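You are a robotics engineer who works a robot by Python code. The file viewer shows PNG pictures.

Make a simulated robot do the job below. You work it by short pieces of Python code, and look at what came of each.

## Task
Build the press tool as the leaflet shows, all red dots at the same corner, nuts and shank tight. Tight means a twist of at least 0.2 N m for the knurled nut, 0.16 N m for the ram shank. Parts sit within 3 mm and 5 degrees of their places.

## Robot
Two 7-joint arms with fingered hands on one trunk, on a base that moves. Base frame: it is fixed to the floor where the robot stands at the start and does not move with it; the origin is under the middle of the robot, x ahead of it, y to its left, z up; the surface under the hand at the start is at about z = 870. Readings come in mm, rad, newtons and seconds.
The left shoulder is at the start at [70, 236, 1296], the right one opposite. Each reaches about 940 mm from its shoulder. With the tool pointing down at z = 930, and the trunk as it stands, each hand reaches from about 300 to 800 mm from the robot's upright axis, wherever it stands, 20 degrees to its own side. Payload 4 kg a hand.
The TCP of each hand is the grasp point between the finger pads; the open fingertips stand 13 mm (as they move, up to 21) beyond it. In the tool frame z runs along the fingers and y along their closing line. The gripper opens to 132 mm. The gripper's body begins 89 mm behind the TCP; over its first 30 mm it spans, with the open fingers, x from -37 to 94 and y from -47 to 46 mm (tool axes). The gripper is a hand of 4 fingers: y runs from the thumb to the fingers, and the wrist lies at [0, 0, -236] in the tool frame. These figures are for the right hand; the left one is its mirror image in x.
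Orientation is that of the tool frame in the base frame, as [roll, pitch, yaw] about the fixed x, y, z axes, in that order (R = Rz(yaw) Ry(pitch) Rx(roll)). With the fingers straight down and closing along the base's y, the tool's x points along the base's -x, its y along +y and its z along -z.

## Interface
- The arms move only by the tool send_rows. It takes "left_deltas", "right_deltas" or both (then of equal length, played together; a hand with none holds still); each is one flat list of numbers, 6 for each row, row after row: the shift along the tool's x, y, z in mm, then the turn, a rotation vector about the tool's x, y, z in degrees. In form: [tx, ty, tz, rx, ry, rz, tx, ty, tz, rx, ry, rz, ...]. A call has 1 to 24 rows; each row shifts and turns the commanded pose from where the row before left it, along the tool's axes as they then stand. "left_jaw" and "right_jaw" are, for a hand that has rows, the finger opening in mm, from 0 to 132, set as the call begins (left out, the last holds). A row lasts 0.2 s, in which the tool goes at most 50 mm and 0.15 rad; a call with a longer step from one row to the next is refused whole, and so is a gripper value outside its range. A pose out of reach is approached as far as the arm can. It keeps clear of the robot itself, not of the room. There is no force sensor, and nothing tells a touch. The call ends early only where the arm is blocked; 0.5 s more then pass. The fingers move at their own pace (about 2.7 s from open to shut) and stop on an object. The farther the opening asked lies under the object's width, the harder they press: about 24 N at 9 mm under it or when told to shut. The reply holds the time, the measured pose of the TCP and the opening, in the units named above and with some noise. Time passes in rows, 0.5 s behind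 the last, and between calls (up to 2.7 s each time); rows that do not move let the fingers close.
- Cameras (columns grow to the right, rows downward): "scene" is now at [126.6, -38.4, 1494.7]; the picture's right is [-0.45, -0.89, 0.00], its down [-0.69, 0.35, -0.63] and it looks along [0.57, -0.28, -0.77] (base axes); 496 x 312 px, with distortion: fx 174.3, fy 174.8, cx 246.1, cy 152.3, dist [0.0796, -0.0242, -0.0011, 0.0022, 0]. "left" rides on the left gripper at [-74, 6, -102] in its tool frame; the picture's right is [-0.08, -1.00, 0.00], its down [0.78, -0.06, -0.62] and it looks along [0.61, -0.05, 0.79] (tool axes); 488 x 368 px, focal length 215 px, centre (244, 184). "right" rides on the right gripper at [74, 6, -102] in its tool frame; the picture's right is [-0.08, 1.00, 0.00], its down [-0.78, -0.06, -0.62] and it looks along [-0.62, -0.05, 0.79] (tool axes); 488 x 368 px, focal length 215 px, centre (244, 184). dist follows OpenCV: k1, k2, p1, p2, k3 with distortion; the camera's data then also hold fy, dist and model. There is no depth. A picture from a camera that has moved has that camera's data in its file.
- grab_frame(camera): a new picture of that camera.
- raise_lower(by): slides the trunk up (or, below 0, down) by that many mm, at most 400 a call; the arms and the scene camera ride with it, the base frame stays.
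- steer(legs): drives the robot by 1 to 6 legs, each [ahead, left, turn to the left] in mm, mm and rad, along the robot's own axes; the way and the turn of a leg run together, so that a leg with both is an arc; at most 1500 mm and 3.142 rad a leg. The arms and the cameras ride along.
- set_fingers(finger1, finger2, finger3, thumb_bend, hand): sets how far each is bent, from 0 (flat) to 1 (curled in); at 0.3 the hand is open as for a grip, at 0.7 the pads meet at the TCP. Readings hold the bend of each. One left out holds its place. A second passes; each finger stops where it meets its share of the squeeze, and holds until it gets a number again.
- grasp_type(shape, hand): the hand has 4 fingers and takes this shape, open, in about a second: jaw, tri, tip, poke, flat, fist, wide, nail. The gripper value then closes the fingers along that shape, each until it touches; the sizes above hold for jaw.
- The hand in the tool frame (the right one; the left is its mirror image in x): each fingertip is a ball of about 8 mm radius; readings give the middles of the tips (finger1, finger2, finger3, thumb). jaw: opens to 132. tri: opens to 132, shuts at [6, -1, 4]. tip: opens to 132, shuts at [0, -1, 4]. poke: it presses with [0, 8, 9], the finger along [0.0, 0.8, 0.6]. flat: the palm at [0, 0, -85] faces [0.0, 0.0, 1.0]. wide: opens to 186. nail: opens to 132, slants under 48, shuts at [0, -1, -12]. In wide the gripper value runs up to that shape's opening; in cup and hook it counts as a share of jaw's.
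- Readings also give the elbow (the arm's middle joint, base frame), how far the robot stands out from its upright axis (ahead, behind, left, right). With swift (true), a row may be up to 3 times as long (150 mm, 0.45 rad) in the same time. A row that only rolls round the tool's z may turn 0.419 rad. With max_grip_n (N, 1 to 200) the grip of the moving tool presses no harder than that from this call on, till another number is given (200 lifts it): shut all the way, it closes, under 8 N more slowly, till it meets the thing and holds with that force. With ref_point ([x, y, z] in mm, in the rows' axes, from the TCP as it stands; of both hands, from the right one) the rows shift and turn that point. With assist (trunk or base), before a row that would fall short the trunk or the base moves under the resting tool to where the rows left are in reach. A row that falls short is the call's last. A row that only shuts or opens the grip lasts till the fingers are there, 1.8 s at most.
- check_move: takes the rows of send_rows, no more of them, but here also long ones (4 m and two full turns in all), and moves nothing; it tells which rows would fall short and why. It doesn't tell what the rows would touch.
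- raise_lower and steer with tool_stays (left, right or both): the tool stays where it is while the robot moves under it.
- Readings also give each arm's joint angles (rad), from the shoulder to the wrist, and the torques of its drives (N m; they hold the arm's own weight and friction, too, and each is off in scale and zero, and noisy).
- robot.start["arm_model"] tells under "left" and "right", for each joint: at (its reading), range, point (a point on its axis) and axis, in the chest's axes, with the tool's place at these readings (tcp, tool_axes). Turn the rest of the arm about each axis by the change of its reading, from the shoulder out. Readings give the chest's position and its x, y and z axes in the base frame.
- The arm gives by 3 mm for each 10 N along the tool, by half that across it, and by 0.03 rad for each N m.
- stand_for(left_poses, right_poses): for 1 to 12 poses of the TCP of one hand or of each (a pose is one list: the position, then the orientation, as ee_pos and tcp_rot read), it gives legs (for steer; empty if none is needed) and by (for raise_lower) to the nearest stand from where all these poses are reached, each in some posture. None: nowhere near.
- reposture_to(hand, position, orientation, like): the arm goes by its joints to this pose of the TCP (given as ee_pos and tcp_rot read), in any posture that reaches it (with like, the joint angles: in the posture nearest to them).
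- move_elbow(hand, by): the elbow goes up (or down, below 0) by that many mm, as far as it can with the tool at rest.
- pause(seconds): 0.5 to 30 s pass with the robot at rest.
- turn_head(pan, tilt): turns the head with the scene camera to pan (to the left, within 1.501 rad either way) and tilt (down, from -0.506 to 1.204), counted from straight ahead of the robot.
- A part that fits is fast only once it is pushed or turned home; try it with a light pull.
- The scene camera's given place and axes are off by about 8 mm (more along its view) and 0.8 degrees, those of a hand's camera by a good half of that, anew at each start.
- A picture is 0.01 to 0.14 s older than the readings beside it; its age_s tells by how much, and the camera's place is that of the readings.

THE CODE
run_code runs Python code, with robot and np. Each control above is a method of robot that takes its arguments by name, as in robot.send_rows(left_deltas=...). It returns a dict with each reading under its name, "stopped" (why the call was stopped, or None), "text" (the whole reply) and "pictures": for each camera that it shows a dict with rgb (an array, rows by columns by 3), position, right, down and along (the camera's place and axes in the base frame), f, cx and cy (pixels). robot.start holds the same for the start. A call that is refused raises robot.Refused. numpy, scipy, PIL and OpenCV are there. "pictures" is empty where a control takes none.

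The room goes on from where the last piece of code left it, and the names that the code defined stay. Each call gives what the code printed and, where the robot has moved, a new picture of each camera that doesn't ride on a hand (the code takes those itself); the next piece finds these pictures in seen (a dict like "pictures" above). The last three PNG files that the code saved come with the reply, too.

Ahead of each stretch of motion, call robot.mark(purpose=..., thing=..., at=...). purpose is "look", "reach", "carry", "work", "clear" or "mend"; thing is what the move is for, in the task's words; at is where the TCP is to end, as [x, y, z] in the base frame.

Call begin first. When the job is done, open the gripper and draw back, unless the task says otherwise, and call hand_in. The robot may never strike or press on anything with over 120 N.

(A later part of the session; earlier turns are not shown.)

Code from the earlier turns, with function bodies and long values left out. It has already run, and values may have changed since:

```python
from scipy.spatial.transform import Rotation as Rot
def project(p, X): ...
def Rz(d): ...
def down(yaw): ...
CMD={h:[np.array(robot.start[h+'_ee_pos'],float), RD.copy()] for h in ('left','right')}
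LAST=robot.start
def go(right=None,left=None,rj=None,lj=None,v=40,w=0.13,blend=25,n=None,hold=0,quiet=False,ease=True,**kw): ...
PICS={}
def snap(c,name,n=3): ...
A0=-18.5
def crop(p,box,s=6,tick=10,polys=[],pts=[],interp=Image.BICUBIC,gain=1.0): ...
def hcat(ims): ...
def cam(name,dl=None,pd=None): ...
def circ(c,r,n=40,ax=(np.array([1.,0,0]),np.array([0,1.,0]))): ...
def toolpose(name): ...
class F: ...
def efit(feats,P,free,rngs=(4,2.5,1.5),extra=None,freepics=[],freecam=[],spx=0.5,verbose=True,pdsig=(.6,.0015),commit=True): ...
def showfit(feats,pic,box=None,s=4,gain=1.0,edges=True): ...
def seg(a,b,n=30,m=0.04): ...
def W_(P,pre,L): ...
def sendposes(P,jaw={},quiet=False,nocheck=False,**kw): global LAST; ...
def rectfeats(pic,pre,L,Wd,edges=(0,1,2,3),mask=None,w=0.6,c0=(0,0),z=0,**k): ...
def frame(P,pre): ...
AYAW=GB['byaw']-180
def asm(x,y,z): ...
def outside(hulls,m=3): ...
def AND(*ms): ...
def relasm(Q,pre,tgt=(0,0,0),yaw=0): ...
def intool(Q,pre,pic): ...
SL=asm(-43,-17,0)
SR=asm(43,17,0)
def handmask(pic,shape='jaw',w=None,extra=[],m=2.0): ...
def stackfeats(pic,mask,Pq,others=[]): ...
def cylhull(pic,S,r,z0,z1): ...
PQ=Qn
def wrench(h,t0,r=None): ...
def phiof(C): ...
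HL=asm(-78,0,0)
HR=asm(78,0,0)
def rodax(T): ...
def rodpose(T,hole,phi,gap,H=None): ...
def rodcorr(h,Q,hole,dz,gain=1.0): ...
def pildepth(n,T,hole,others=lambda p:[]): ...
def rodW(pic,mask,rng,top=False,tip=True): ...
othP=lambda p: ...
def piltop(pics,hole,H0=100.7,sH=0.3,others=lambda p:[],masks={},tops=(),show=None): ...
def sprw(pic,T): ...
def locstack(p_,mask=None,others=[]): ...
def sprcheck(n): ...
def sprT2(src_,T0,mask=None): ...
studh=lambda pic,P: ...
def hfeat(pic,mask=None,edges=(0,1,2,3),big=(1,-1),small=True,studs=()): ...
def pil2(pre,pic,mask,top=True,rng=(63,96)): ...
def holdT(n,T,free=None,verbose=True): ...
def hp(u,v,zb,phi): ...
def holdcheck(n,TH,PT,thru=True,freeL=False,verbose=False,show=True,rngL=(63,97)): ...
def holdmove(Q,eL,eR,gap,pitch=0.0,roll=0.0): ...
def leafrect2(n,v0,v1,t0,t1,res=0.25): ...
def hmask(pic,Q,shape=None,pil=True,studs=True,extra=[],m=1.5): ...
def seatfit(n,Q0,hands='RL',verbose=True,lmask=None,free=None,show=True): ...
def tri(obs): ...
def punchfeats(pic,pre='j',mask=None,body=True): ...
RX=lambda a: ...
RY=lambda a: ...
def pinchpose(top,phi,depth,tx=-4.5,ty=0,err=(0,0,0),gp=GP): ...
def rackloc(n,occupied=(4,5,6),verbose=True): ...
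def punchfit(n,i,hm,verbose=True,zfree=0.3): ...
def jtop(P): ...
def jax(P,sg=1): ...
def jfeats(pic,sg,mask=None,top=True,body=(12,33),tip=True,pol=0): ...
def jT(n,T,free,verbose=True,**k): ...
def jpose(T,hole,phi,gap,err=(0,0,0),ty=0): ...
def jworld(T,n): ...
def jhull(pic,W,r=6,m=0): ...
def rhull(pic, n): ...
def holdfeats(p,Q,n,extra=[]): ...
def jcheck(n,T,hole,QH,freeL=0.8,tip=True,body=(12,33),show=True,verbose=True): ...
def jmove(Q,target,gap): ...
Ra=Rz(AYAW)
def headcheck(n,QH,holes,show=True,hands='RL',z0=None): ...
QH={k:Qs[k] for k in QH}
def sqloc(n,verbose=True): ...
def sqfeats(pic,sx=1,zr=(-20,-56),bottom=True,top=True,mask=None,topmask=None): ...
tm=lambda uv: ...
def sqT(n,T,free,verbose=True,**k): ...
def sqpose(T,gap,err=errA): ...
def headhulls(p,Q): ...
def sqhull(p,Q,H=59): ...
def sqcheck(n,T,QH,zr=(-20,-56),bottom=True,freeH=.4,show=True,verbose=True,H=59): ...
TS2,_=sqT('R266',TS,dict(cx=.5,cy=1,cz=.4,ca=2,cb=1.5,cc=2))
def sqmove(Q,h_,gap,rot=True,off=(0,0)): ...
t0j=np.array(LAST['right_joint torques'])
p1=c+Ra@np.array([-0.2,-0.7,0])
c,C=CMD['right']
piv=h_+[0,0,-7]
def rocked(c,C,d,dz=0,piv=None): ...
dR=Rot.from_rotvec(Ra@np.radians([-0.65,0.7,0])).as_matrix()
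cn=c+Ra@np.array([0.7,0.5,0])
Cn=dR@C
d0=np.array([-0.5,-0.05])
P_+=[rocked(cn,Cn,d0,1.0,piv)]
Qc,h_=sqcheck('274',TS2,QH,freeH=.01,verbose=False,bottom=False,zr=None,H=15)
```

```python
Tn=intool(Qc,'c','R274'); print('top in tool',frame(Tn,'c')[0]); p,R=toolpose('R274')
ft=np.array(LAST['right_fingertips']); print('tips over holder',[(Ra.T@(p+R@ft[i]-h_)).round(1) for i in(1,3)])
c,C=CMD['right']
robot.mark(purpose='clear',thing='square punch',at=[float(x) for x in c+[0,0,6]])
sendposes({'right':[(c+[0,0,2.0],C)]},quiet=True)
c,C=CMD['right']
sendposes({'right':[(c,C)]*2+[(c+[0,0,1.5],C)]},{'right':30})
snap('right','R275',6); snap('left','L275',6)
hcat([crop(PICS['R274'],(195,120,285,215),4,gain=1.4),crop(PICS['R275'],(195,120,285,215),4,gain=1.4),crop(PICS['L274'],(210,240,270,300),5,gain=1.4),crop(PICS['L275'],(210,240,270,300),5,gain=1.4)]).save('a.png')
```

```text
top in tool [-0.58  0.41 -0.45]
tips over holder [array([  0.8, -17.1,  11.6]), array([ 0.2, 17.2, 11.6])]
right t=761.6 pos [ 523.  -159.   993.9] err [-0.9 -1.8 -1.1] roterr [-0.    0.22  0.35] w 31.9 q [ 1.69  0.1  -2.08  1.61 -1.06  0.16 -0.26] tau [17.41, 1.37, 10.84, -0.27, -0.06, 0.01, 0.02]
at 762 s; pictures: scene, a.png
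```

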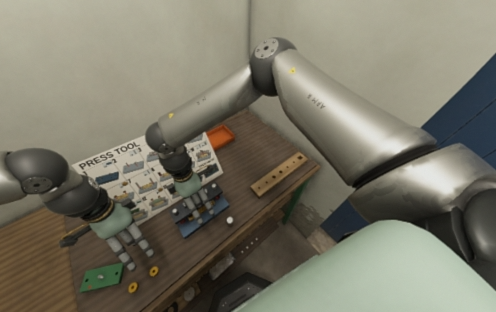

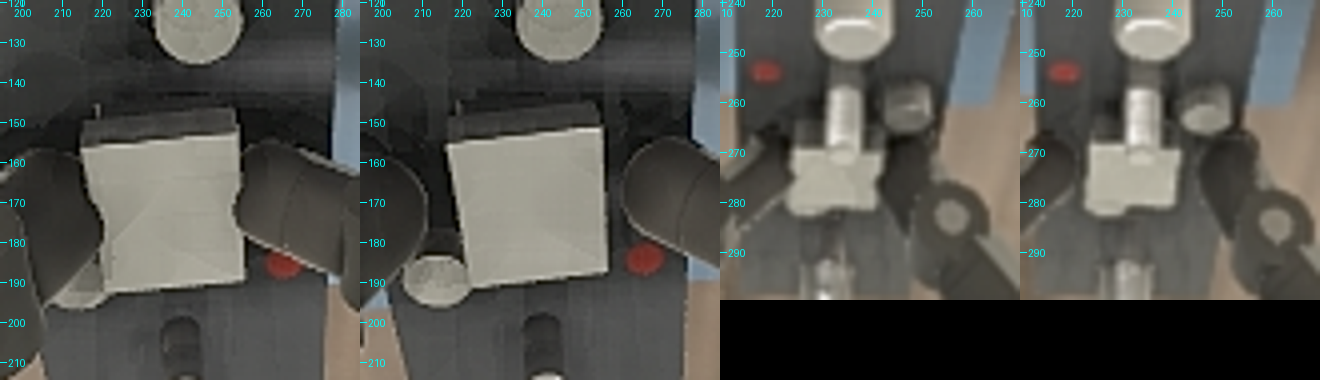

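```python
def sqfree(n,Q0,show=True,verbose=True,z0=None):
    pr,pl='R'+n,'L'+n; Q=dict(Q0)
    if z0 is not None: Q['cz']=Q['hz']+z0
    fs=[]
    for p in(pr,pl): fs+=holdfeats(p,Q,n,sqhull(p,Q,15)+headhulls(p,Q))
    fs.append(F(pr,lambda P,c:W_(P,'h',circ((22.12+P['ofx'],-7.54+P['ofy'],8.1),5.8,30)),None,minc=6,w=.7))
    Q=efit(fs,Q,{**{'h'+k:.4 for k in 'xyzabc'},'ofx':.3,'ofy':.3},freepics=[pr,pl],pdsig=(2,.003),rngs=(5,3,2,1.5),verbose=False)
    ml=outside(studh(pl,Q)[1:]+headhulls(pl,Q)[:1],1.0)
    fj=rectfeats(pr,'c','cL','cW',minc=4,w=1)+rectfeats(pl,'c','cL','cW',minc=4,mask=ml)
    fj.append(F(pr,lambda P,c:W_(P,'c',seg((P['cL']/2,-11,-8),(P['cL']/2,11,-8),30,.08)),None,minc=2,w=.6))
    Q=efit(fj,Q,dict(cx=1,cy=1,cz=2,ca=2,cb=2,cc=2,cL=.15,cW=.15),rngs=(3,2,1.5),verbose=verbose)
    oh,Rh=frame(Q,'h'); h_=W_(Q,'h',(-5,0.06,0)); o,Rc=frame(Q,'c'); tp=W_(Q,'c',(0,0,-59))
    print('holder',[x.round(2) for x in relasm(Q,'h')],'\ntip-hole',(Rh.T@(tp-h_)).round(2),'top-hole',(Rh.T@(o-h_)).round(2),'rot',np.degrees(Rot.from_matrix(Rh.T@Rc).as_rotvec()).round(2))
    if show: hcat([showfit(fs+fj,pr,(195,120,285,210),8,gain=1.3),showfit(fs+fj,pl,(205,245,265,305),9,gain=1.3)]).save('a.png')
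    return Q,h_
Qf,h_=sqfree('275',Qc)
crop(PICS['R275'],(200,130,275,205),12,gain=2.0).save('b.png')
```

```text
cx=523.07(0.09) cy=-157.88(0.20) cz=992.60(0.29) ca=-1.71(0.54) cb=-2.15(0.89) cc=0.39(0.40) cL=27.27(0.14) cW=22.32(0.09)
  med|r| {'L275': 0.19, 'R275': 0.16}
holder [array([ 0.26, -0.16, 74.02]), array([-0.14, -0.03, -0.08])] 
tip-hole [ -0.28   1.33 -44.12] top-hole [ 0.29 -0.99 14.84] rot [2.26 0.55 0.11]
at 762 s; pictures: a.png, b.png
```

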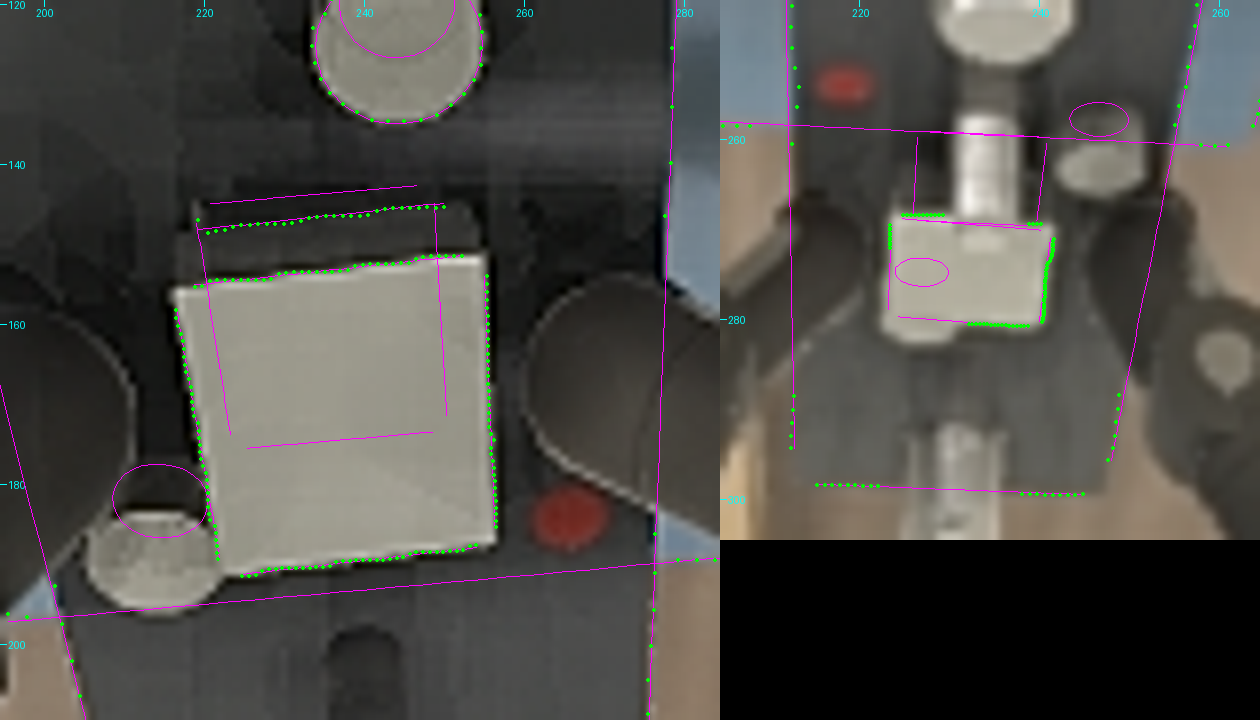

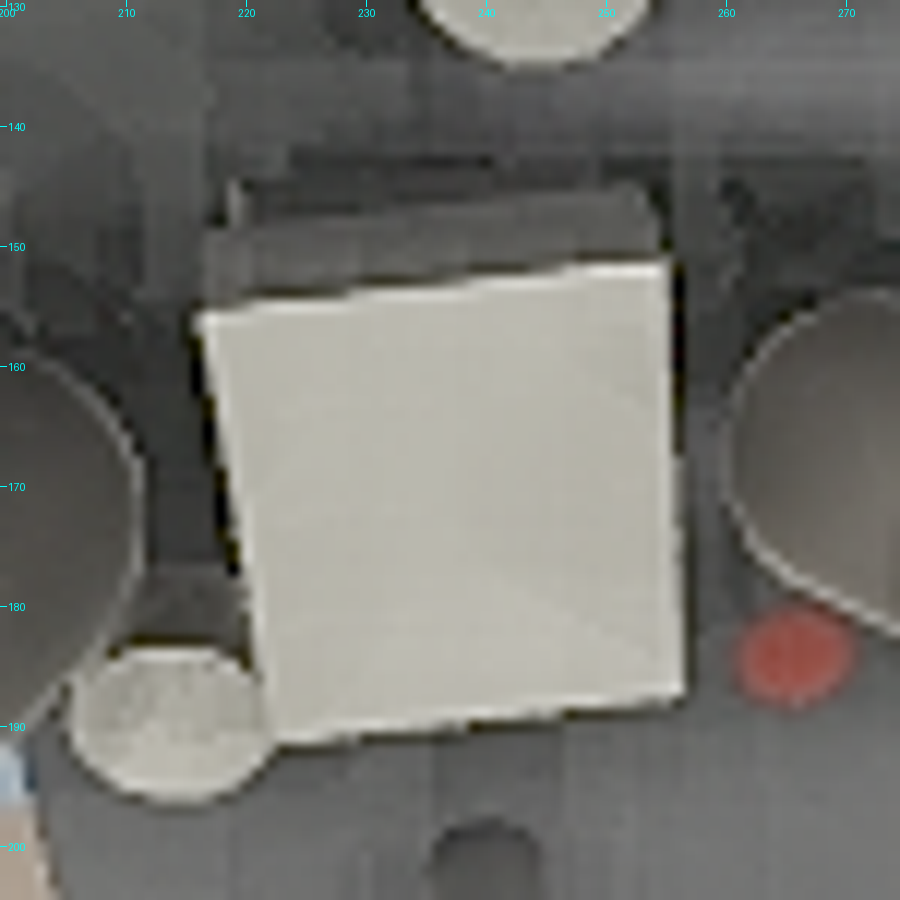

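```python
c,C=CMD['right']
robot.mark(purpose='mend',thing='square punch',at=[float(x) for x in c+Ra@np.array([0,4.2,0])])
sendposes({'right':[(c+Ra@np.array([0,y_,0]),C) for y_ in(1.5,2.6,3.4,4.0,4.4)]})
snap('right','R276',6); snap('left','L276',6)
hcat([crop(PICS['R275'],(195,120,285,215),4,gain=1.4),crop(PICS['R276'],(195,120,285,215),4,gain=1.4),crop(PICS['L275'],(210,240,270,300),5,gain=1.4),crop(PICS['L276'],(210,240,270,300),5,gain=1.4)]).save('b.png')
```

```text
right t=763.1 pos [ 526.8 -160.9  994.6] err [-1.2 -2.3 -0.4] roterr [-0.    0.22  0.35] w 30.2 q [ 1.69  0.09 -2.08  1.59 -1.06  0.17 -0.27] tau [17.68, 0.21, 10.81, -0.66, 0.06, -0.11, 0.02]
at 763 s; pictures: scene, b.png
```

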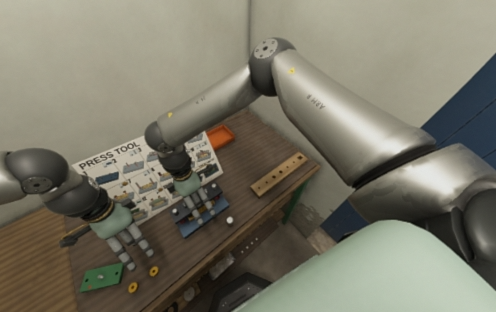

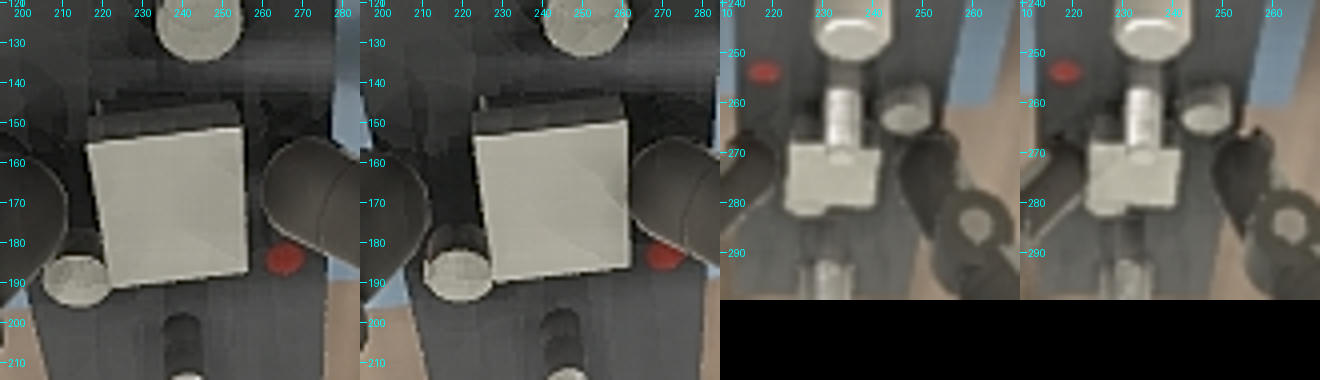

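```python
c,C=CMD['right']
sendposes({'right':[(c+Ra@np.array([0,y_,0]),C) for y_ in(0.6,1.2,1.7)]})
snap('right','R277',6); snap('left','L277',6)
hcat([crop(PICS['R276'],(195,120,285,215),4,gain=1.4),crop(PICS['R277'],(195,120,285,215),4,gain=1.4),crop(PICS['L276'],(210,240,270,300),5,gain=1.4),crop(PICS['L277'],(210,240,270,300),5,gain=1.4)]).save('b.png')
Qf2,h_=sqfree('277',Qf)
```

```text
right t=764.0 pos [ 528.2 -160.1  994.5] err [-1.5 -1.  -0.5] roterr [-0.    0.22  0.35] w 28.9 q [ 1.69  0.09 -2.08  1.59 -1.06  0.17 -0.28] tau [17.38, 0.69, 10.61, -0.99, 0.13, -0.15, 0.0]
cx=523.10(0.08) cy=-157.94(0.19) cz=992.32(0.28) ca=-1.92(0.54) cb=-2.85(0.87) cc=0.14(0.39) cL=27.28(0.13) cW=22.41(0.10)
  med|r| {'L277': 0.25, 'R277': 0.14}
holder [array([ 0.34, -0.16, 74.02]), array([-0.13, -0.  , -0.06])] 
tip-hole [ -0.32   2.14 -44.37] top-hole [ 0.24 -0.94 14.55] rot [ 2.99  0.55 -0.14]
at 764 s; pictures: scene, b.png, a.png
```

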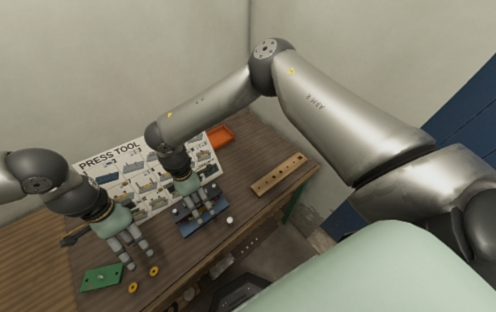

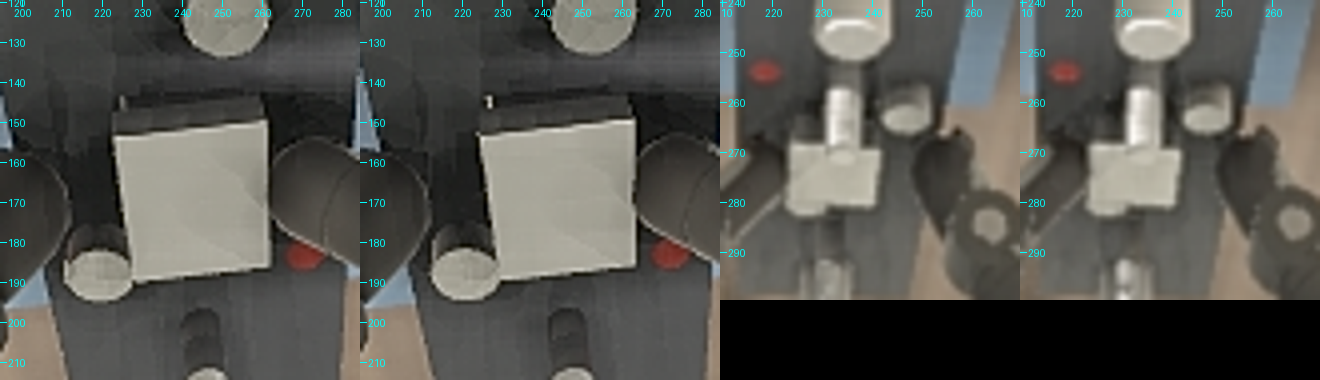

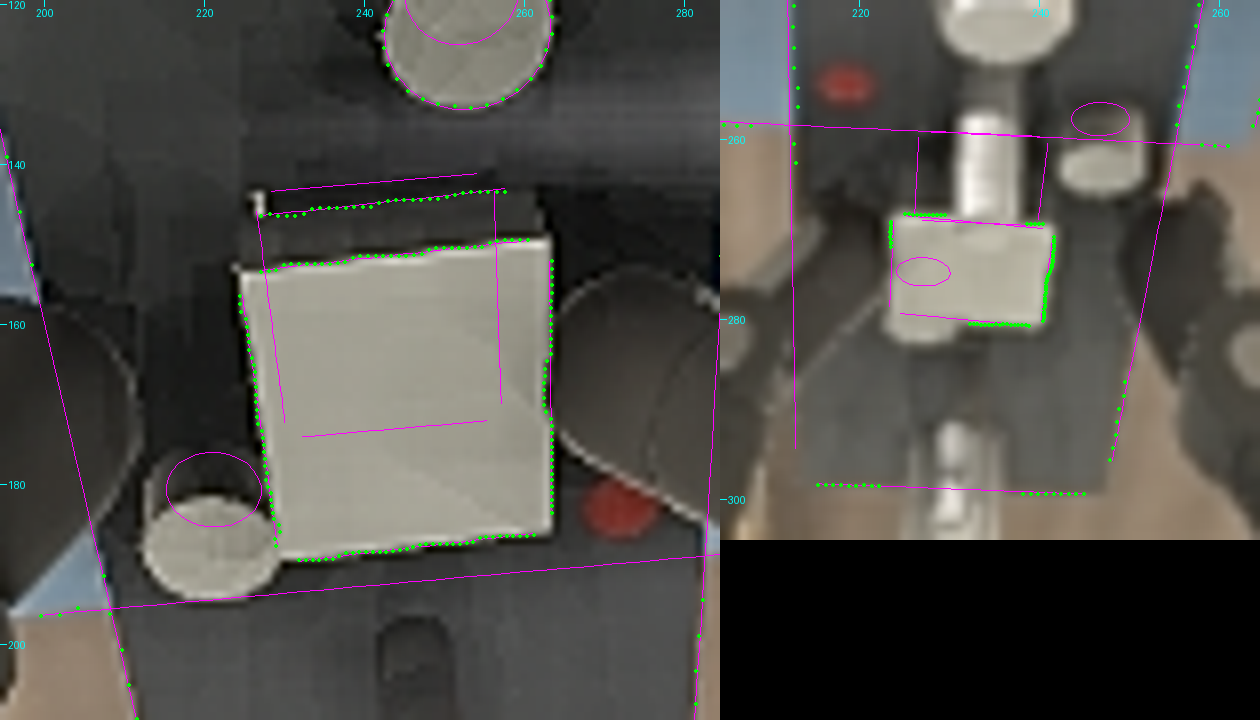

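```python
c,C=CMD['right']; t0k=np.array(LAST['right_joint torques'])
sendposes({'right':[(c+Ra@np.array([0,y_,0]),C) for y_ in(0.7,1.4,2.1)]})
print('wrench',(Ra.T@wrench('right',t0k)).round(1))
snap('right','R278',6); snap('left','L278',6)
hcat([crop(PICS['R277'],(195,120,285,215),4,gain=1.4),crop(PICS['R278'],(195,120,285,215),4,gain=1.4),crop(PICS['L277'],(210,240,270,300),5,gain=1.4),crop(PICS['L278'],(210,240,270,300),5,gain=1.4)]).save('b.png')
Qf2,h_=sqfree('278',Qf)
```

```text
right t=765.0 pos [ 528.3 -159.4  994.1] err [-3.3  0.4 -0.9] roterr [-0.    0.22  0.35] w 30.0 q [ 1.69  0.09 -2.08  1.58 -1.06  0.17 -0.28] tau [17.85, 0.5, 10.55, -1.18, 0.16, -0.31, 0.02]
wrench [-0.   0.5  0.3]
cx=524.44(0.08) cy=-158.26(0.20) cz=992.42(0.30) ca=-1.22(0.55) cb=-1.23(0.88) cc=0.49(0.41) cL=27.27(0.13) cW=22.35(0.10)
  med|r| {'L278': 0.24, 'R278': 0.18}
holder [array([ 0.33,  0.34, 74.02]), array([-0.17,  0.02, -0.17])] 
tip-hole [ -0.57   1.21 -44.33] top-hole [ 0.13 -0.09 14.65] rot [1.27 0.68 0.29]
at 765 s; pictures: scene, b.png, a.png
```

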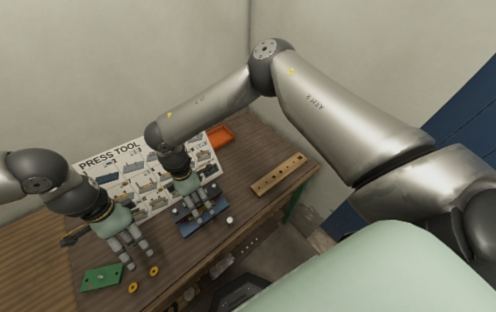

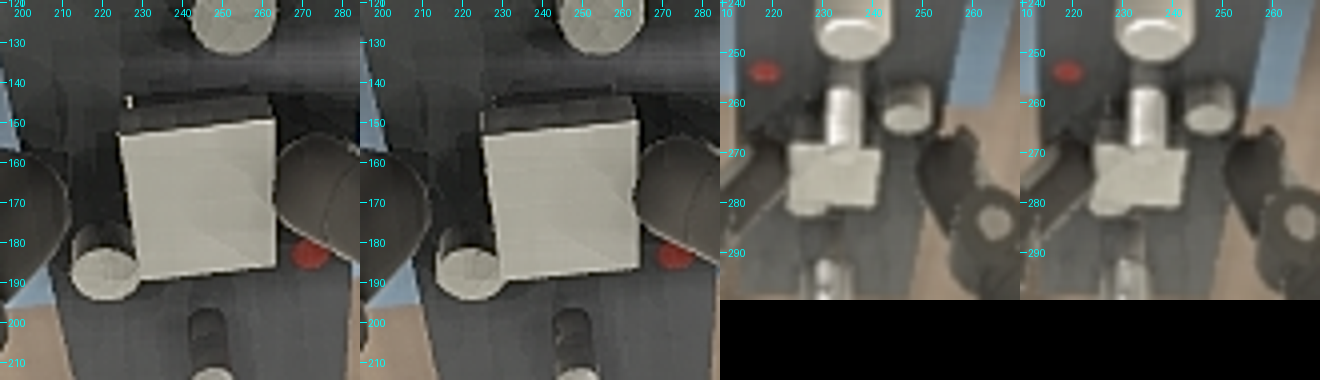

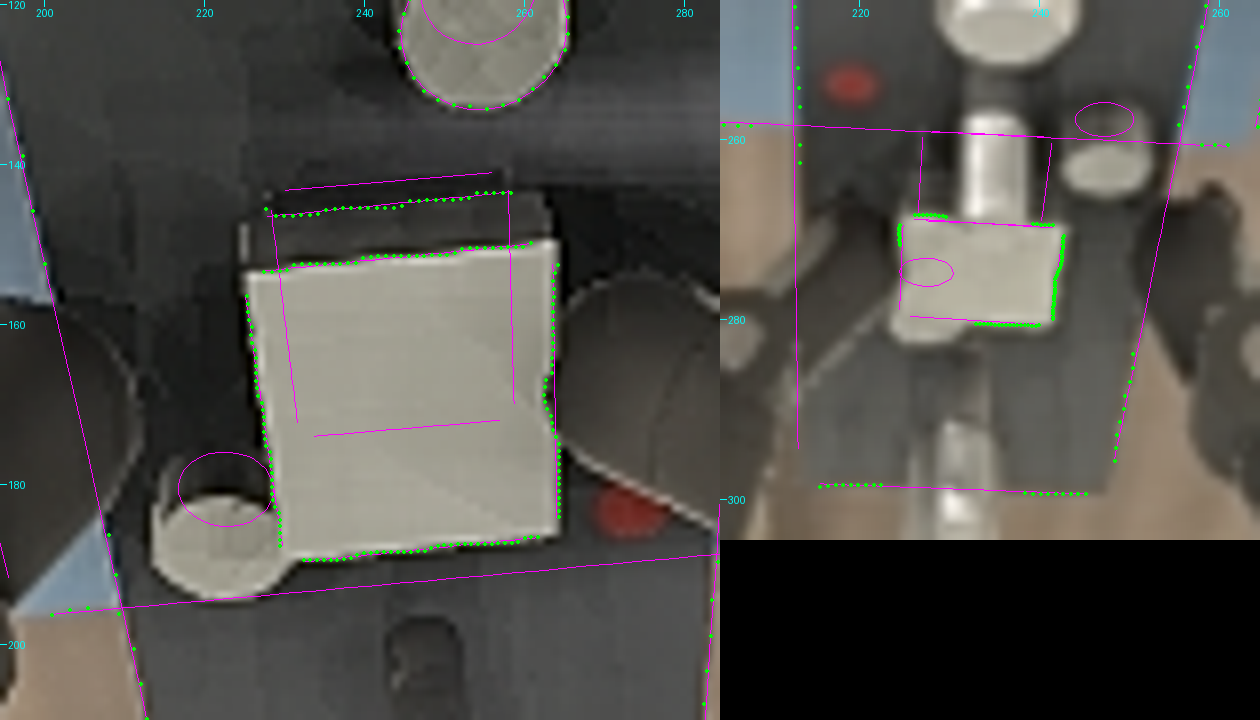

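```python
err=toolpose('R278')[0]-PICS['R278']['cmd'][0]; err0=toolpose('R275')[0]-PICS['R275']['cmd'][0]; print(err,err0)
topf=frame(Qf,'c')[0]
Rn=down(AYAW+90-0.1+90-90) if False else down(A0+90.0)@RX(-2.5)
print('AYAW-A0',AYAW-A0,phiof(CMD['right'][1]),phiof(toolpose('R275')[1]))
Rg=Rot.from_rotvec(Ra@np.radians([1.8,0.5,0])).as_matrix()@Rz(phiof(CMD['right'][1])-90)@Rn
gp=np.array([0,0.0,3.7]); tg=(topf-[0,0,3.7]-Rg@gp-err0,Rg)
print(Ra.T@(tg[0]-CMD['right'][0]))
go(right=[tg],v=3,hold=1)
snap('right','R279',6); snap('left','L279',6)
Qf2,h_=sqfree('279',Qf)
print('in tool',[x.round(2) for x in frame(intool(Qf2,'c','R279'),'c')])
```

```text
[-1.66 -1.12 -0.49] [-0.08 -1.94 -0.85]
AYAW-A0 -89.98280651760044 89.69105285439991 90.15017720037108
[-0.94 -9.24 -1.56]
right t=767.2 pos [ 522.3 -158.2  993. ] err [-0.9 -2.2 -0.5] roterr [-0.13  0.31  0.46] w 32.0 q [ 1.69  0.1  -2.08  1.65 -1.06  0.09 -0.23] tau [16.51, 0.64, 10.43, -0.04, 0.04, 0.0, 0.01]
cx=523.50(0.10) cy=-157.89(0.19) cz=992.31(0.29) ca=-1.59(0.56) cb=-2.11(0.86) cc=0.25(0.38) cL=27.28(0.13) cW=22.35(0.09)
  med|r| {'L279': 0.15, 'R279': 0.16}
holder [array([ 0.3 ,  0.17, 74.01]), array([-0.12,  0.01, -0.17])] 
tip-hole [ -0.53   1.32 -44.4 ] top-hole [ 0.12 -0.91 14.55] rot [2.16 0.63 0.07]
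in tool [array([-0.3 , -1.37, -0.01]), array([[ 1.  ,  0.  ,  0.01],
       [ 0.  , -1.  ,  0.05],
       [ 0.01, -0.05, -1.  ]])]
at 767 s; pictures: scene, a.png
```

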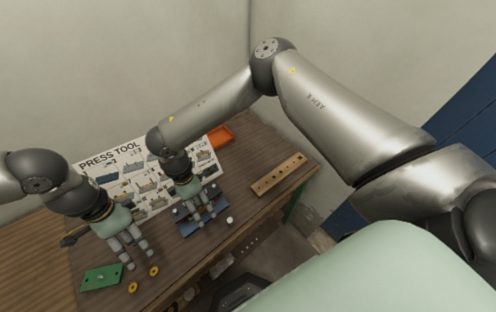

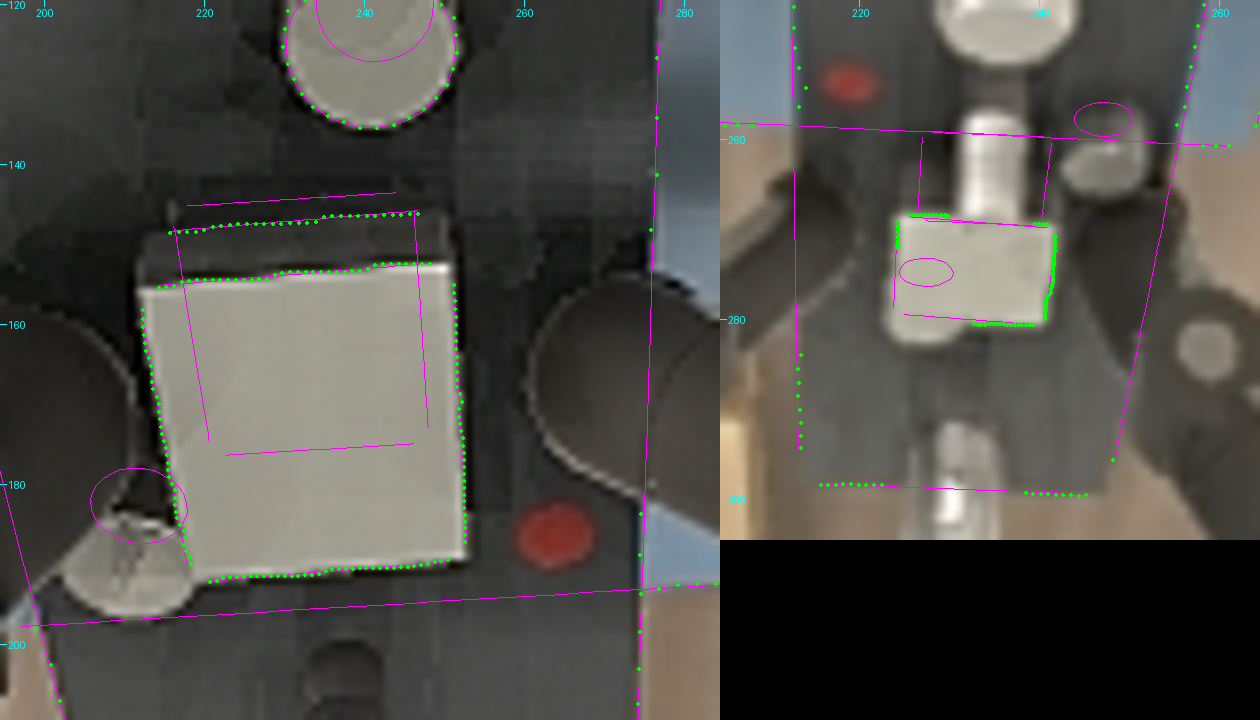

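```python
c,C=CMD['right']; c1=c+Ra@np.array([-0.2,1.3,-0.3])
sendposes({'right':[(c1,C)]*4},{'right':12},max_grip_n=12)
assert 17<LAST['right_gripper_width']<23
dR=Rot.from_rotvec(Ra@np.radians([-2.1,-0.5,0])).as_matrix(); C2=dR@C
c2=c1+Ra@np.array([-0.1,0.7,0])
robot.mark(purpose='mend',thing='square punch',at=[float(x) for x in c2+[0,0,28]])
sendposes({'right':[(c1+[0,0,2.0],C),(c2+[0,0,5],C2),(c2+[0,0,12],C2),(c2+[0,0,20],C2),(c2+[0,0,27],C2),(c2+[0,0,30],C2),(c2+[0,0,28],C2)]})
snap('right','R280',6); snap('left','L280',6)
TS3=intool(Qf2,'c','R279'); TS3.update(cy=-0.1,cz=-0.4,cH=59.0)
TS3,fs=sqT('R280',TS3,dict(cx=.5,cy=1,cz=.5,ca=2,cb=1.5,cc=2),zr=(-18,-40),bottom=False)
Qc,h_=sqcheck('280',TS3,QH,freeH=.01,verbose=True,bottom=False,zr=(-18,-40),H=42)
```

```text
right t=768.5 pos [ 523.9 -158.6  992.5] err [-0.6 -2.4 -0.7] roterr [-0.17  0.2   0.4 ] w 21.5 q [ 1.69  0.09 -2.08  1.64 -1.06  0.1  -0.23] tau [15.68, 0.11, 9.36, -0.37, -0.1, 0.12, -0.06]
right t=770.2 pos [ 525.3 -157.6 1019.7] err [ 0.1 -1.3 -1.5] roterr [0.12 0.   0.46] w 19.7 q [ 1.74  0.09 -2.06  1.64 -1.09  0.19 -0.23] tau [17.6, 0.67, 11.1, -1.38, 0.07, -0.03, -0.03]
cx=-0.10(0.26) cy=0.56(0.14) cz=-0.23(0.37) ca=-0.46(0.47) cb=0.04(0.58) cc=0.19(0.63)
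  med|r| {'tR280': 0.17}
hx=522.59(0.21) hy=-162.77(0.32) hz=977.69(0.30) ha=-0.10(0.22) hb=0.01(0.33) hc=0.08(0.13) ofx=0.12(0.28) ofy=0.24(0.16)
  R280 [ 0.37 -0.53  0.11] [-0.01 -0.04  0.06]
  L280 [-0.38  1.39  0.59] [ 0.04 -0.03  0.07]
  med|r| {'L280': 0.18, 'R280': 0.13}
cx=524.68(0.13) cy=-158.07(0.13) cz=1019.97(0.17) ca=0.02(0.47) cb=0.03(0.42) cc=0.12(0.51) cH=59.00(0.01)
  med|r| {'L280': 0.18, 'R280': 0.16}
holder [array([ 0.33,  0.04, 73.94]), array([-0.16,  0.06, -0.18])] 
tip-hole [ -0.32  -0.04 -16.72] top-hole [-0.17  0.3  42.28] rot [-0.33  0.15 -0.06] H 59.0
at 770 s; pictures: scene, a.png
```

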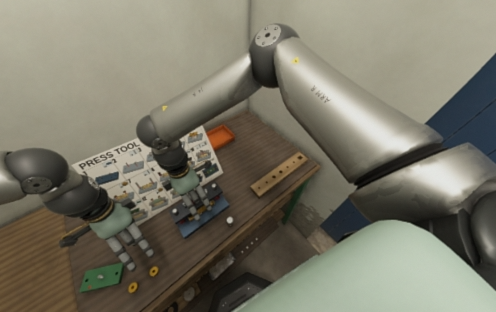

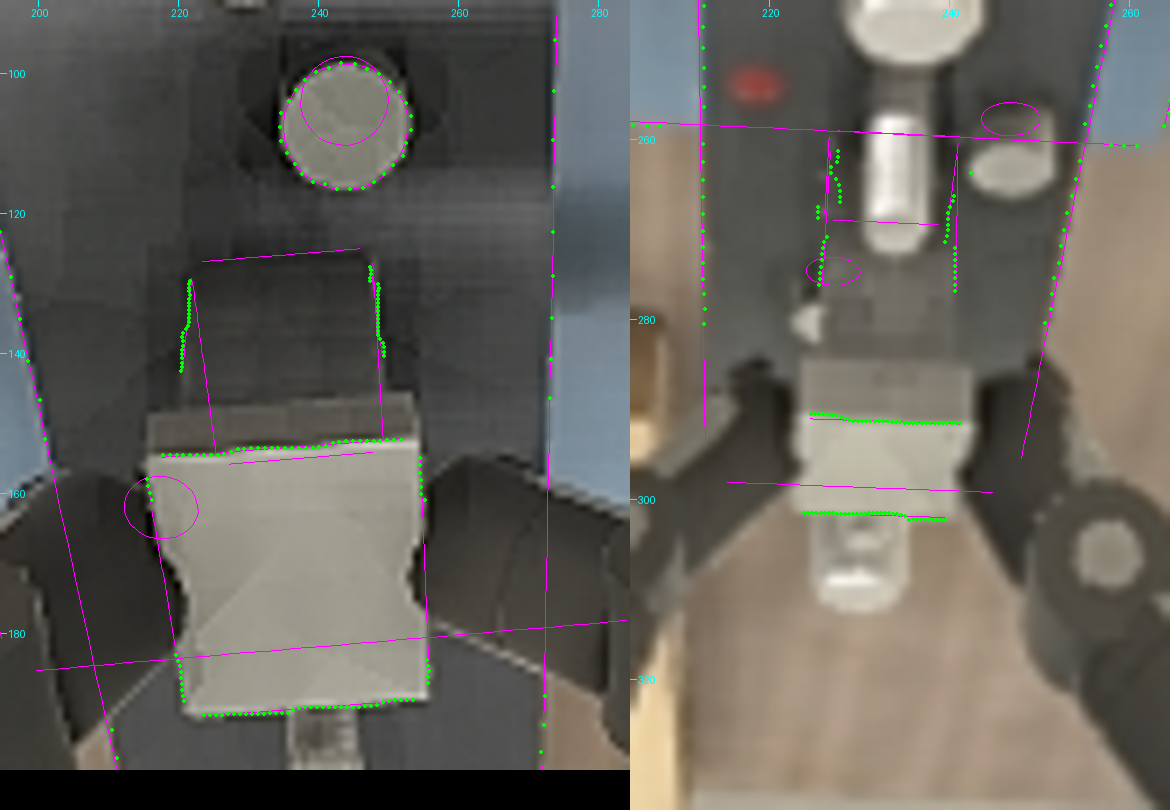

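```python
c,C=CMD['right']
go(right=[(c+Ra@np.array([-0.1,-0.05,-25.0]),C)],v=5)
t0j=np.array(LAST['right_joint torques'])
snap('right','R281',6); snap('left','L281',6)
TS3b,_=sqT('R281',TS3,dict(cx=.3,cy=1,cz=.3,ca=2,cb=1.5,cc=1),zr=None,bottom=False)
Qc,h_=sqcheck('281',TS3,QH,freeH=.01,verbose=False,bottom=False,zr=None,H=18)
```

```text
right t=771.9 pos [ 525.  -158.6  995.9] err [-0.2 -2.4 -0.3] roterr [0.01 0.04 0.46] w 19.7 q [ 1.7   0.08 -2.09  1.61 -1.07  0.15 -0.25] tau [17.98, 0.62, 11.22, -0.71, 0.03, -0.03, -0.01]
cx=-0.09(0.18) cy=0.61(0.14) cz=-0.19(0.25) ca=-0.39(1.29) cb=-0.20(0.59) cc=0.08(0.58)
  med|r| {'tR281': 0.16}
holder [array([ 0.35, -0.05, 74.07]), array([-0.13,  0.05, -0.1 ])] 
tip-hole [  0.23  -0.24 -42.12] top-hole [ 0.53 -0.04 16.88] rot [-0.2   0.29 -0.14] H 59.0
at 772 s; pictures: scene, a.png
```

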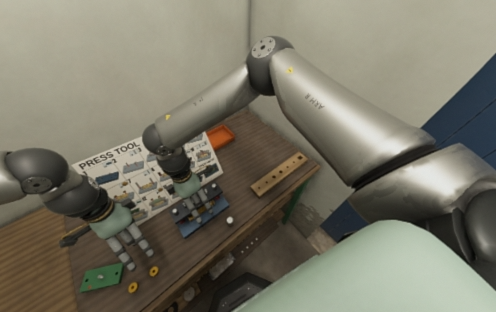

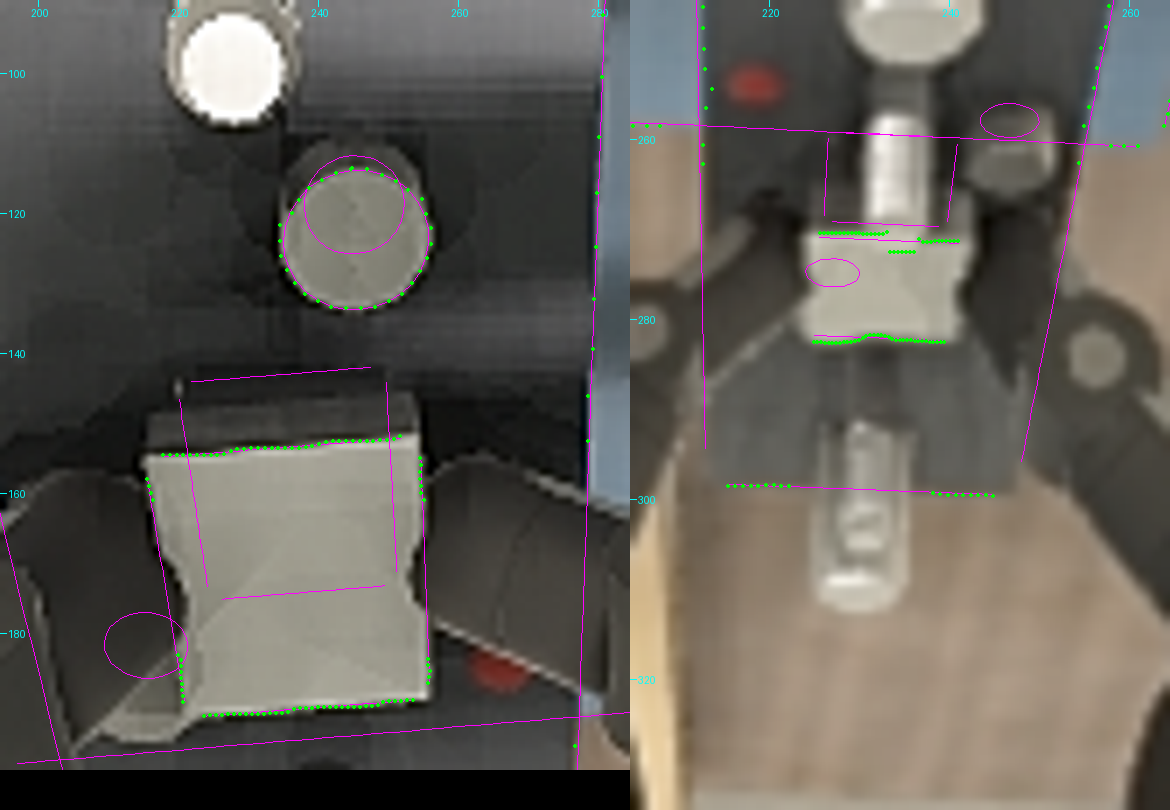

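```python
c,C=CMD['right']; p1=c+Ra@np.array([-0.55,0.2,0])
sendposes({'right':[(p1+[0,0,-0.3],C),(p1+[0,0,-1.2],C),(p1+[0,0,-2.6],C),(p1+[0,0,-4.0],C),(p1+[0,0,-4.0],C)]})
print('wrench',wrench('right',t0j).round(1))
snap('right','R282',6); snap('left','L282',6)
Qc,h_=sqcheck('282',TS3,QH,freeH=.01,verbose=False,bottom=False,zr=None,H=15)
```

```text
right t=773.0 pos [ 524.9 -157.6  992.3] err [-0.6 -1.8  0.1] roterr [ 0.01 -0.14  0.46] w 19.6 q [ 1.69  0.08 -2.09  1.61 -1.07  0.15 -0.25] tau [15.96, 0.75, 9.68, 0.1, 0.22, 0.1, 0.0]
wrench [-1.1 -0.1 -4.2]
holder [array([ 0.32, -0.  , 74.02]), array([-0.09,  0.02, -0.13])] 
tip-hole [ -0.57   0.38 -44.19] top-hole [-0.24 -0.14 14.81] rot [ 0.5   0.31 -0.37] H 59.0
at 773 s; pictures: scene, a.png
```

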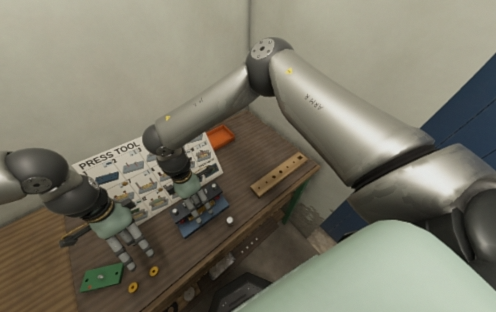

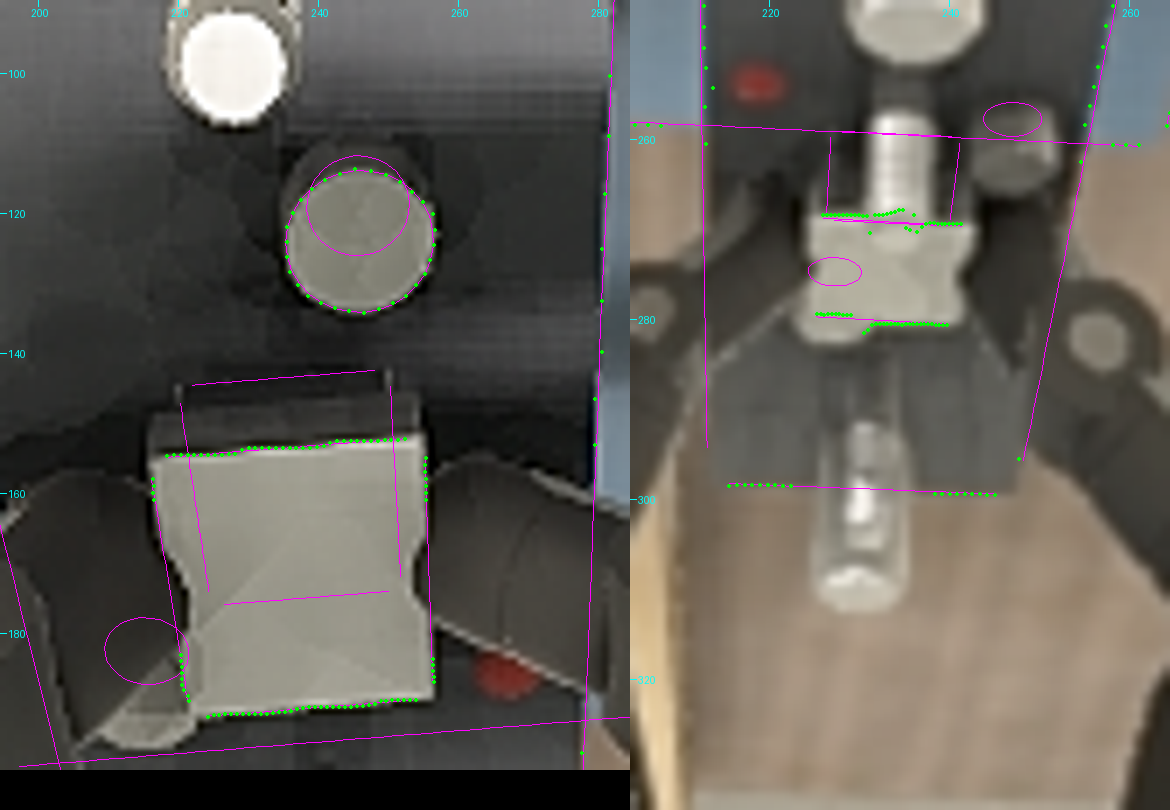

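```python
for n in('R280','R281','R282'):
    T_,_=sqT(n,TS3,dict(cx=.3,cy=1,cz=.3,ca=2,cb=1.5,cc=1),zr=None,bottom=False)
pk=asm(-5,0,30); L=[]
names=list(PICS)
for n in names[names.index('L160_0'):]:
    p=PICS[n]
    if n[0] in 'RL' and 'position' in p:
        c=cam(n); d=(pk-c['position'])
        if d@c['along']>0:
            uv=project(c,pk[None])[0]
            if 20<uv[0]<468 and 10<uv[1]<300 and int(''.join(ch for ch in n[1:4] if ch.isdigit()))<241: L.append((round(np.linalg.norm(d)),n,uv.round(),round(np.degrees(np.arccos(-d[2]/np.linalg.norm(d))))))
print(sorted(L,key=lambda x:x[0])[:12]); print([x for x in sorted(L,key=lambda x:x[0]) if x[1][0]=='R'][:14])
```

```text
cx=-0.11(0.18) cy=0.57(0.14) cz=-0.20(0.25) ca=-0.51(1.29) cb=-0.02(0.60) cc=0.18(0.58)
  med|r| {'tR280': 0.16}
cx=-0.09(0.18) cy=0.61(0.14) cz=-0.19(0.25) ca=-0.39(1.29) cb=-0.20(0.59) cc=0.08(0.58)
  med|r| {'tR281': 0.16}
cx=-0.09(0.18) cy=0.93(0.14) cz=-0.22(0.25) ca=-0.15(1.29) cb=0.01(0.59) cc=0.18(0.58)
  med|r| {'tR282': 0.15}
[(118, 'L160_0', array([239.,  84.]), 13), (118, 'L160_1', array([233.,  85.]), 14), (119, 'L160_2', array([226.,  87.]), 15), (119, 'L160_3', array([218.,  88.]), 16), (122, 'L161_0', array([203.,  96.]), 20), (126, 'L161_1', array([188., 106.]), 24), (128, 'L167', array([185., 118.]), 29), (129, 'L161_2', array([177., 118.]), 28), (130, 'L169', array([177., 114.]), 29), (132, 'L168', array([183., 112.]), 28), (133, 'L170_0', array([172., 120.]), 31), (135, 'L161_3', array([169., 130.]), 32)]
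[(161, 'R217', array([226.,  21.]), 0), (163, 'R216', array([225.,  20.]), 1), (164, 'R214', array([224.,  21.]), 1), (165, 'R213', array([223.,  22.]), 1), (167, 'R215', array([222.,  19.]), 1), (167, 'R218', array([223.,  22.]), 1), (177, 'R212', array([227.,  20.]), 0), (179, 'R209', array([226.,  18.]), 1), (182, 'R211', array([225.,  22.]), 1), (183, 'R210', array([222.,  20.]), 1), (185, 'R208', array([224.,  22.]), 1), (187, 'R207', array([221.,  17.]), 2), (212, 'R219', array([224., 105.]), 17), (228, 'R226', array([242., 209.]), 44)]
at 773 s; pictures: none, as the robot has not moved
```

```python
def slotfit(n,show=None):
    sh=PICS[n]['read'][PICS[n]['hand']+'_shape']; hm=handmask(n,sh)
    oth=[cylhull(n,HL,14,0,102),cylhull(n,HR,14,0,102),cylhull(n,SL,13,30,44),cylhull(n,SR,13,30,44)]
    P=dict(PQ); P.update(sx0=-5.0,sy0=0.0,sL=24.3,sW=19.0)
    fb=stackfeats(n,hm,PQ,oth)
    fsl=rectfeats(n,'y','sL','sW',c0=('sx0','sy0'),mask=AND(hm,outside(oth)),minc=5,w=1)
    P=efit(fb+fsl,P,dict(sx0=1,sy0=1,sL=1,sW=1,yx=.5,yy=.5,yc=.4),freepics=[n],pdsig=(2,.004),rngs=(4,2.5,1.5),verbose=False,commit=False)
    c0=Ra.T@(W_(P,'y',(P['sx0'],P['sy0'],0))-asm(0,0,0))
    print(n,'slot centre in asm',c0[:2].round(2),'L,W',round(P['sL'],2),round(P['sW'],2),'plate',[x.round(2) for x in relasm(P,'y')])
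    return fb+fsl
out=[]
for n in('R219','R207','R217','L160_0','L167','L169'):
    try: out.append((n,slotfit(n)))
    except Exception as ex: print(n,ex)
hcat([showfit([f for f in fs_[-4:]],n,s=7,gain=1.2) for n,fs_ in out[:1]+out[3:5]]).save('a.png')
```

```text
R219 slot centre in asm [-5.35 -0.32] L,W 24.68 19.34 plate [array([-0.22, -0.34, 29.96]), array([ 0.24, -0.14,  0.07])]
R207 slot centre in asm [-5.55 -0.33] L,W 24.44 19.58 plate [array([-0.27, -0.42, 29.96]), array([ 0.24, -0.14,  0.21])]
R217 slot centre in asm [-5.58  0.  ] L,W 24.47 18.84 plate [array([-0.23, -0.39, 29.96]), array([ 0.24, -0.14,  0.1 ])]
L160_0 slot centre in asm [-5.17 -0.32] L,W 24.69 19.57 plate [array([-0.55, -0.27, 29.96]), array([ 0.24, -0.14, -0.06])]
L167 slot centre in asm [-5.52 -0.4 ] L,W 24.41 19.3 plate [array([-0.3 , -0.5 , 29.96]), array([ 0.24, -0.14, -0.02])]
L169 slot centre in asm [-5.38 -0.29] L,W 24.38 19.3 plate [array([-0.21, -0.39, 29.96]), array([ 0.24, -0.14,  0.11])]
at 773 s; pictures: a.png
```

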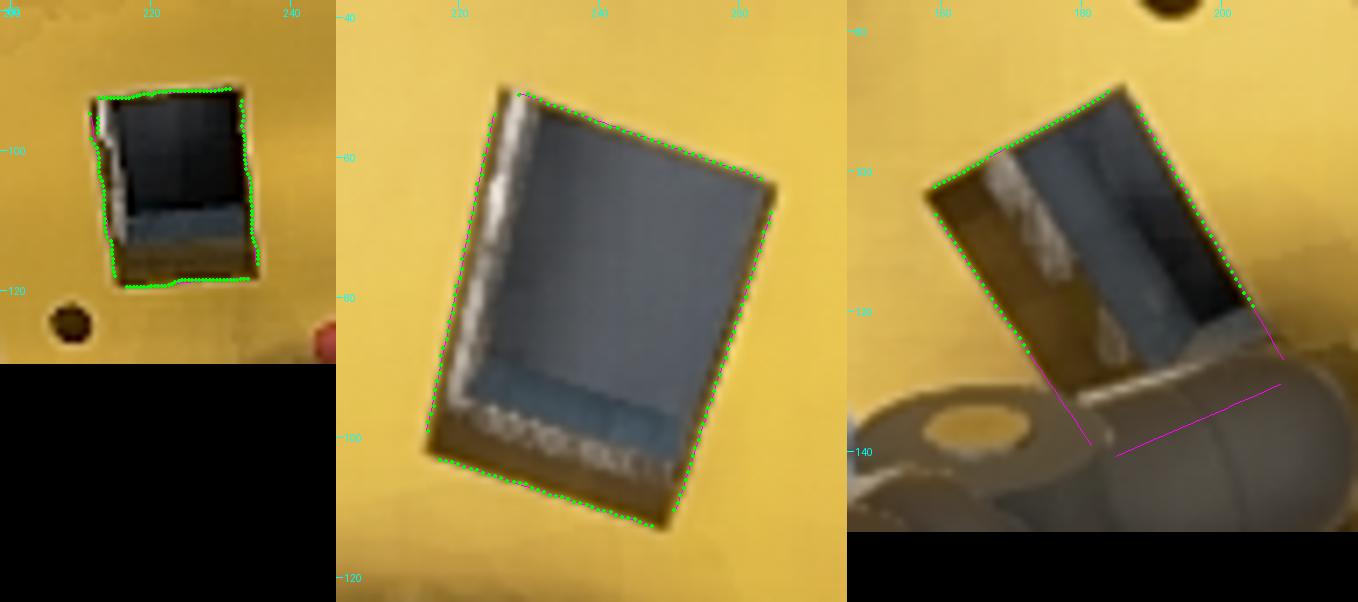

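```python
c,C=CMD['right']
dR=Rot.from_rotvec(Ra@np.radians([-0.75,0.45,0])).as_matrix(); C2=dR@C; p1=c+Ra@np.array([0.3,-0.05,0])
sendposes({'right':[(c+[0,0,3.0],C),(c+[0,0,5.0],C),(p1+[0,0,5.0],C2),(p1+[0,0,3.5],C2),(p1+[0,0,2.0],C2),(p1+[0,0,0.8],C2),(p1+[0,0,-0.2],C2),(p1+[0,0,-0.2],C2)]})
print('wrench',wrench('right',t0j).round(1))
snap('right','R283',6); snap('left','L283',6)
T_,_=sqT('R283',TS3,dict(cx=.3,cy=1,cz=.3,ca=2,cb=1.5,cc=1),zr=None,bottom=False)
Qc,h_=sqcheck('283',TS3,QH,freeH=.01,verbose=False,bottom=False,zr=None,H=15)
```

```text
right t=774.7 pos [ 524.9 -157.9  992.5] err [-0.5 -1.9  0.5] roterr [ 0.1  -0.12  0.58] w 19.6 q [ 1.69  0.08 -2.09  1.6  -1.06  0.17 -0.26] tau [15.45, -0.25, 9.7, 0.1, 0.04, 0.09, 0.0]
wrench [-1.   0.9 -5.4]
cx=-0.06(0.18) cy=1.01(0.14) cz=-0.20(0.25) ca=0.16(1.29) cb=0.08(0.59) cc=0.16(0.58)
  med|r| {'tR283': 0.13}
holder [array([ 0.26, -0.03, 73.95]), array([-0.19, -0.05, -0.09])] 
tip-hole [ -0.46  -0.44 -43.84] top-hole [ 0.21 -0.07 15.16] rot [-0.36  0.65 -0.14] H 59.0
at 775 s; pictures: scene, a.png
```

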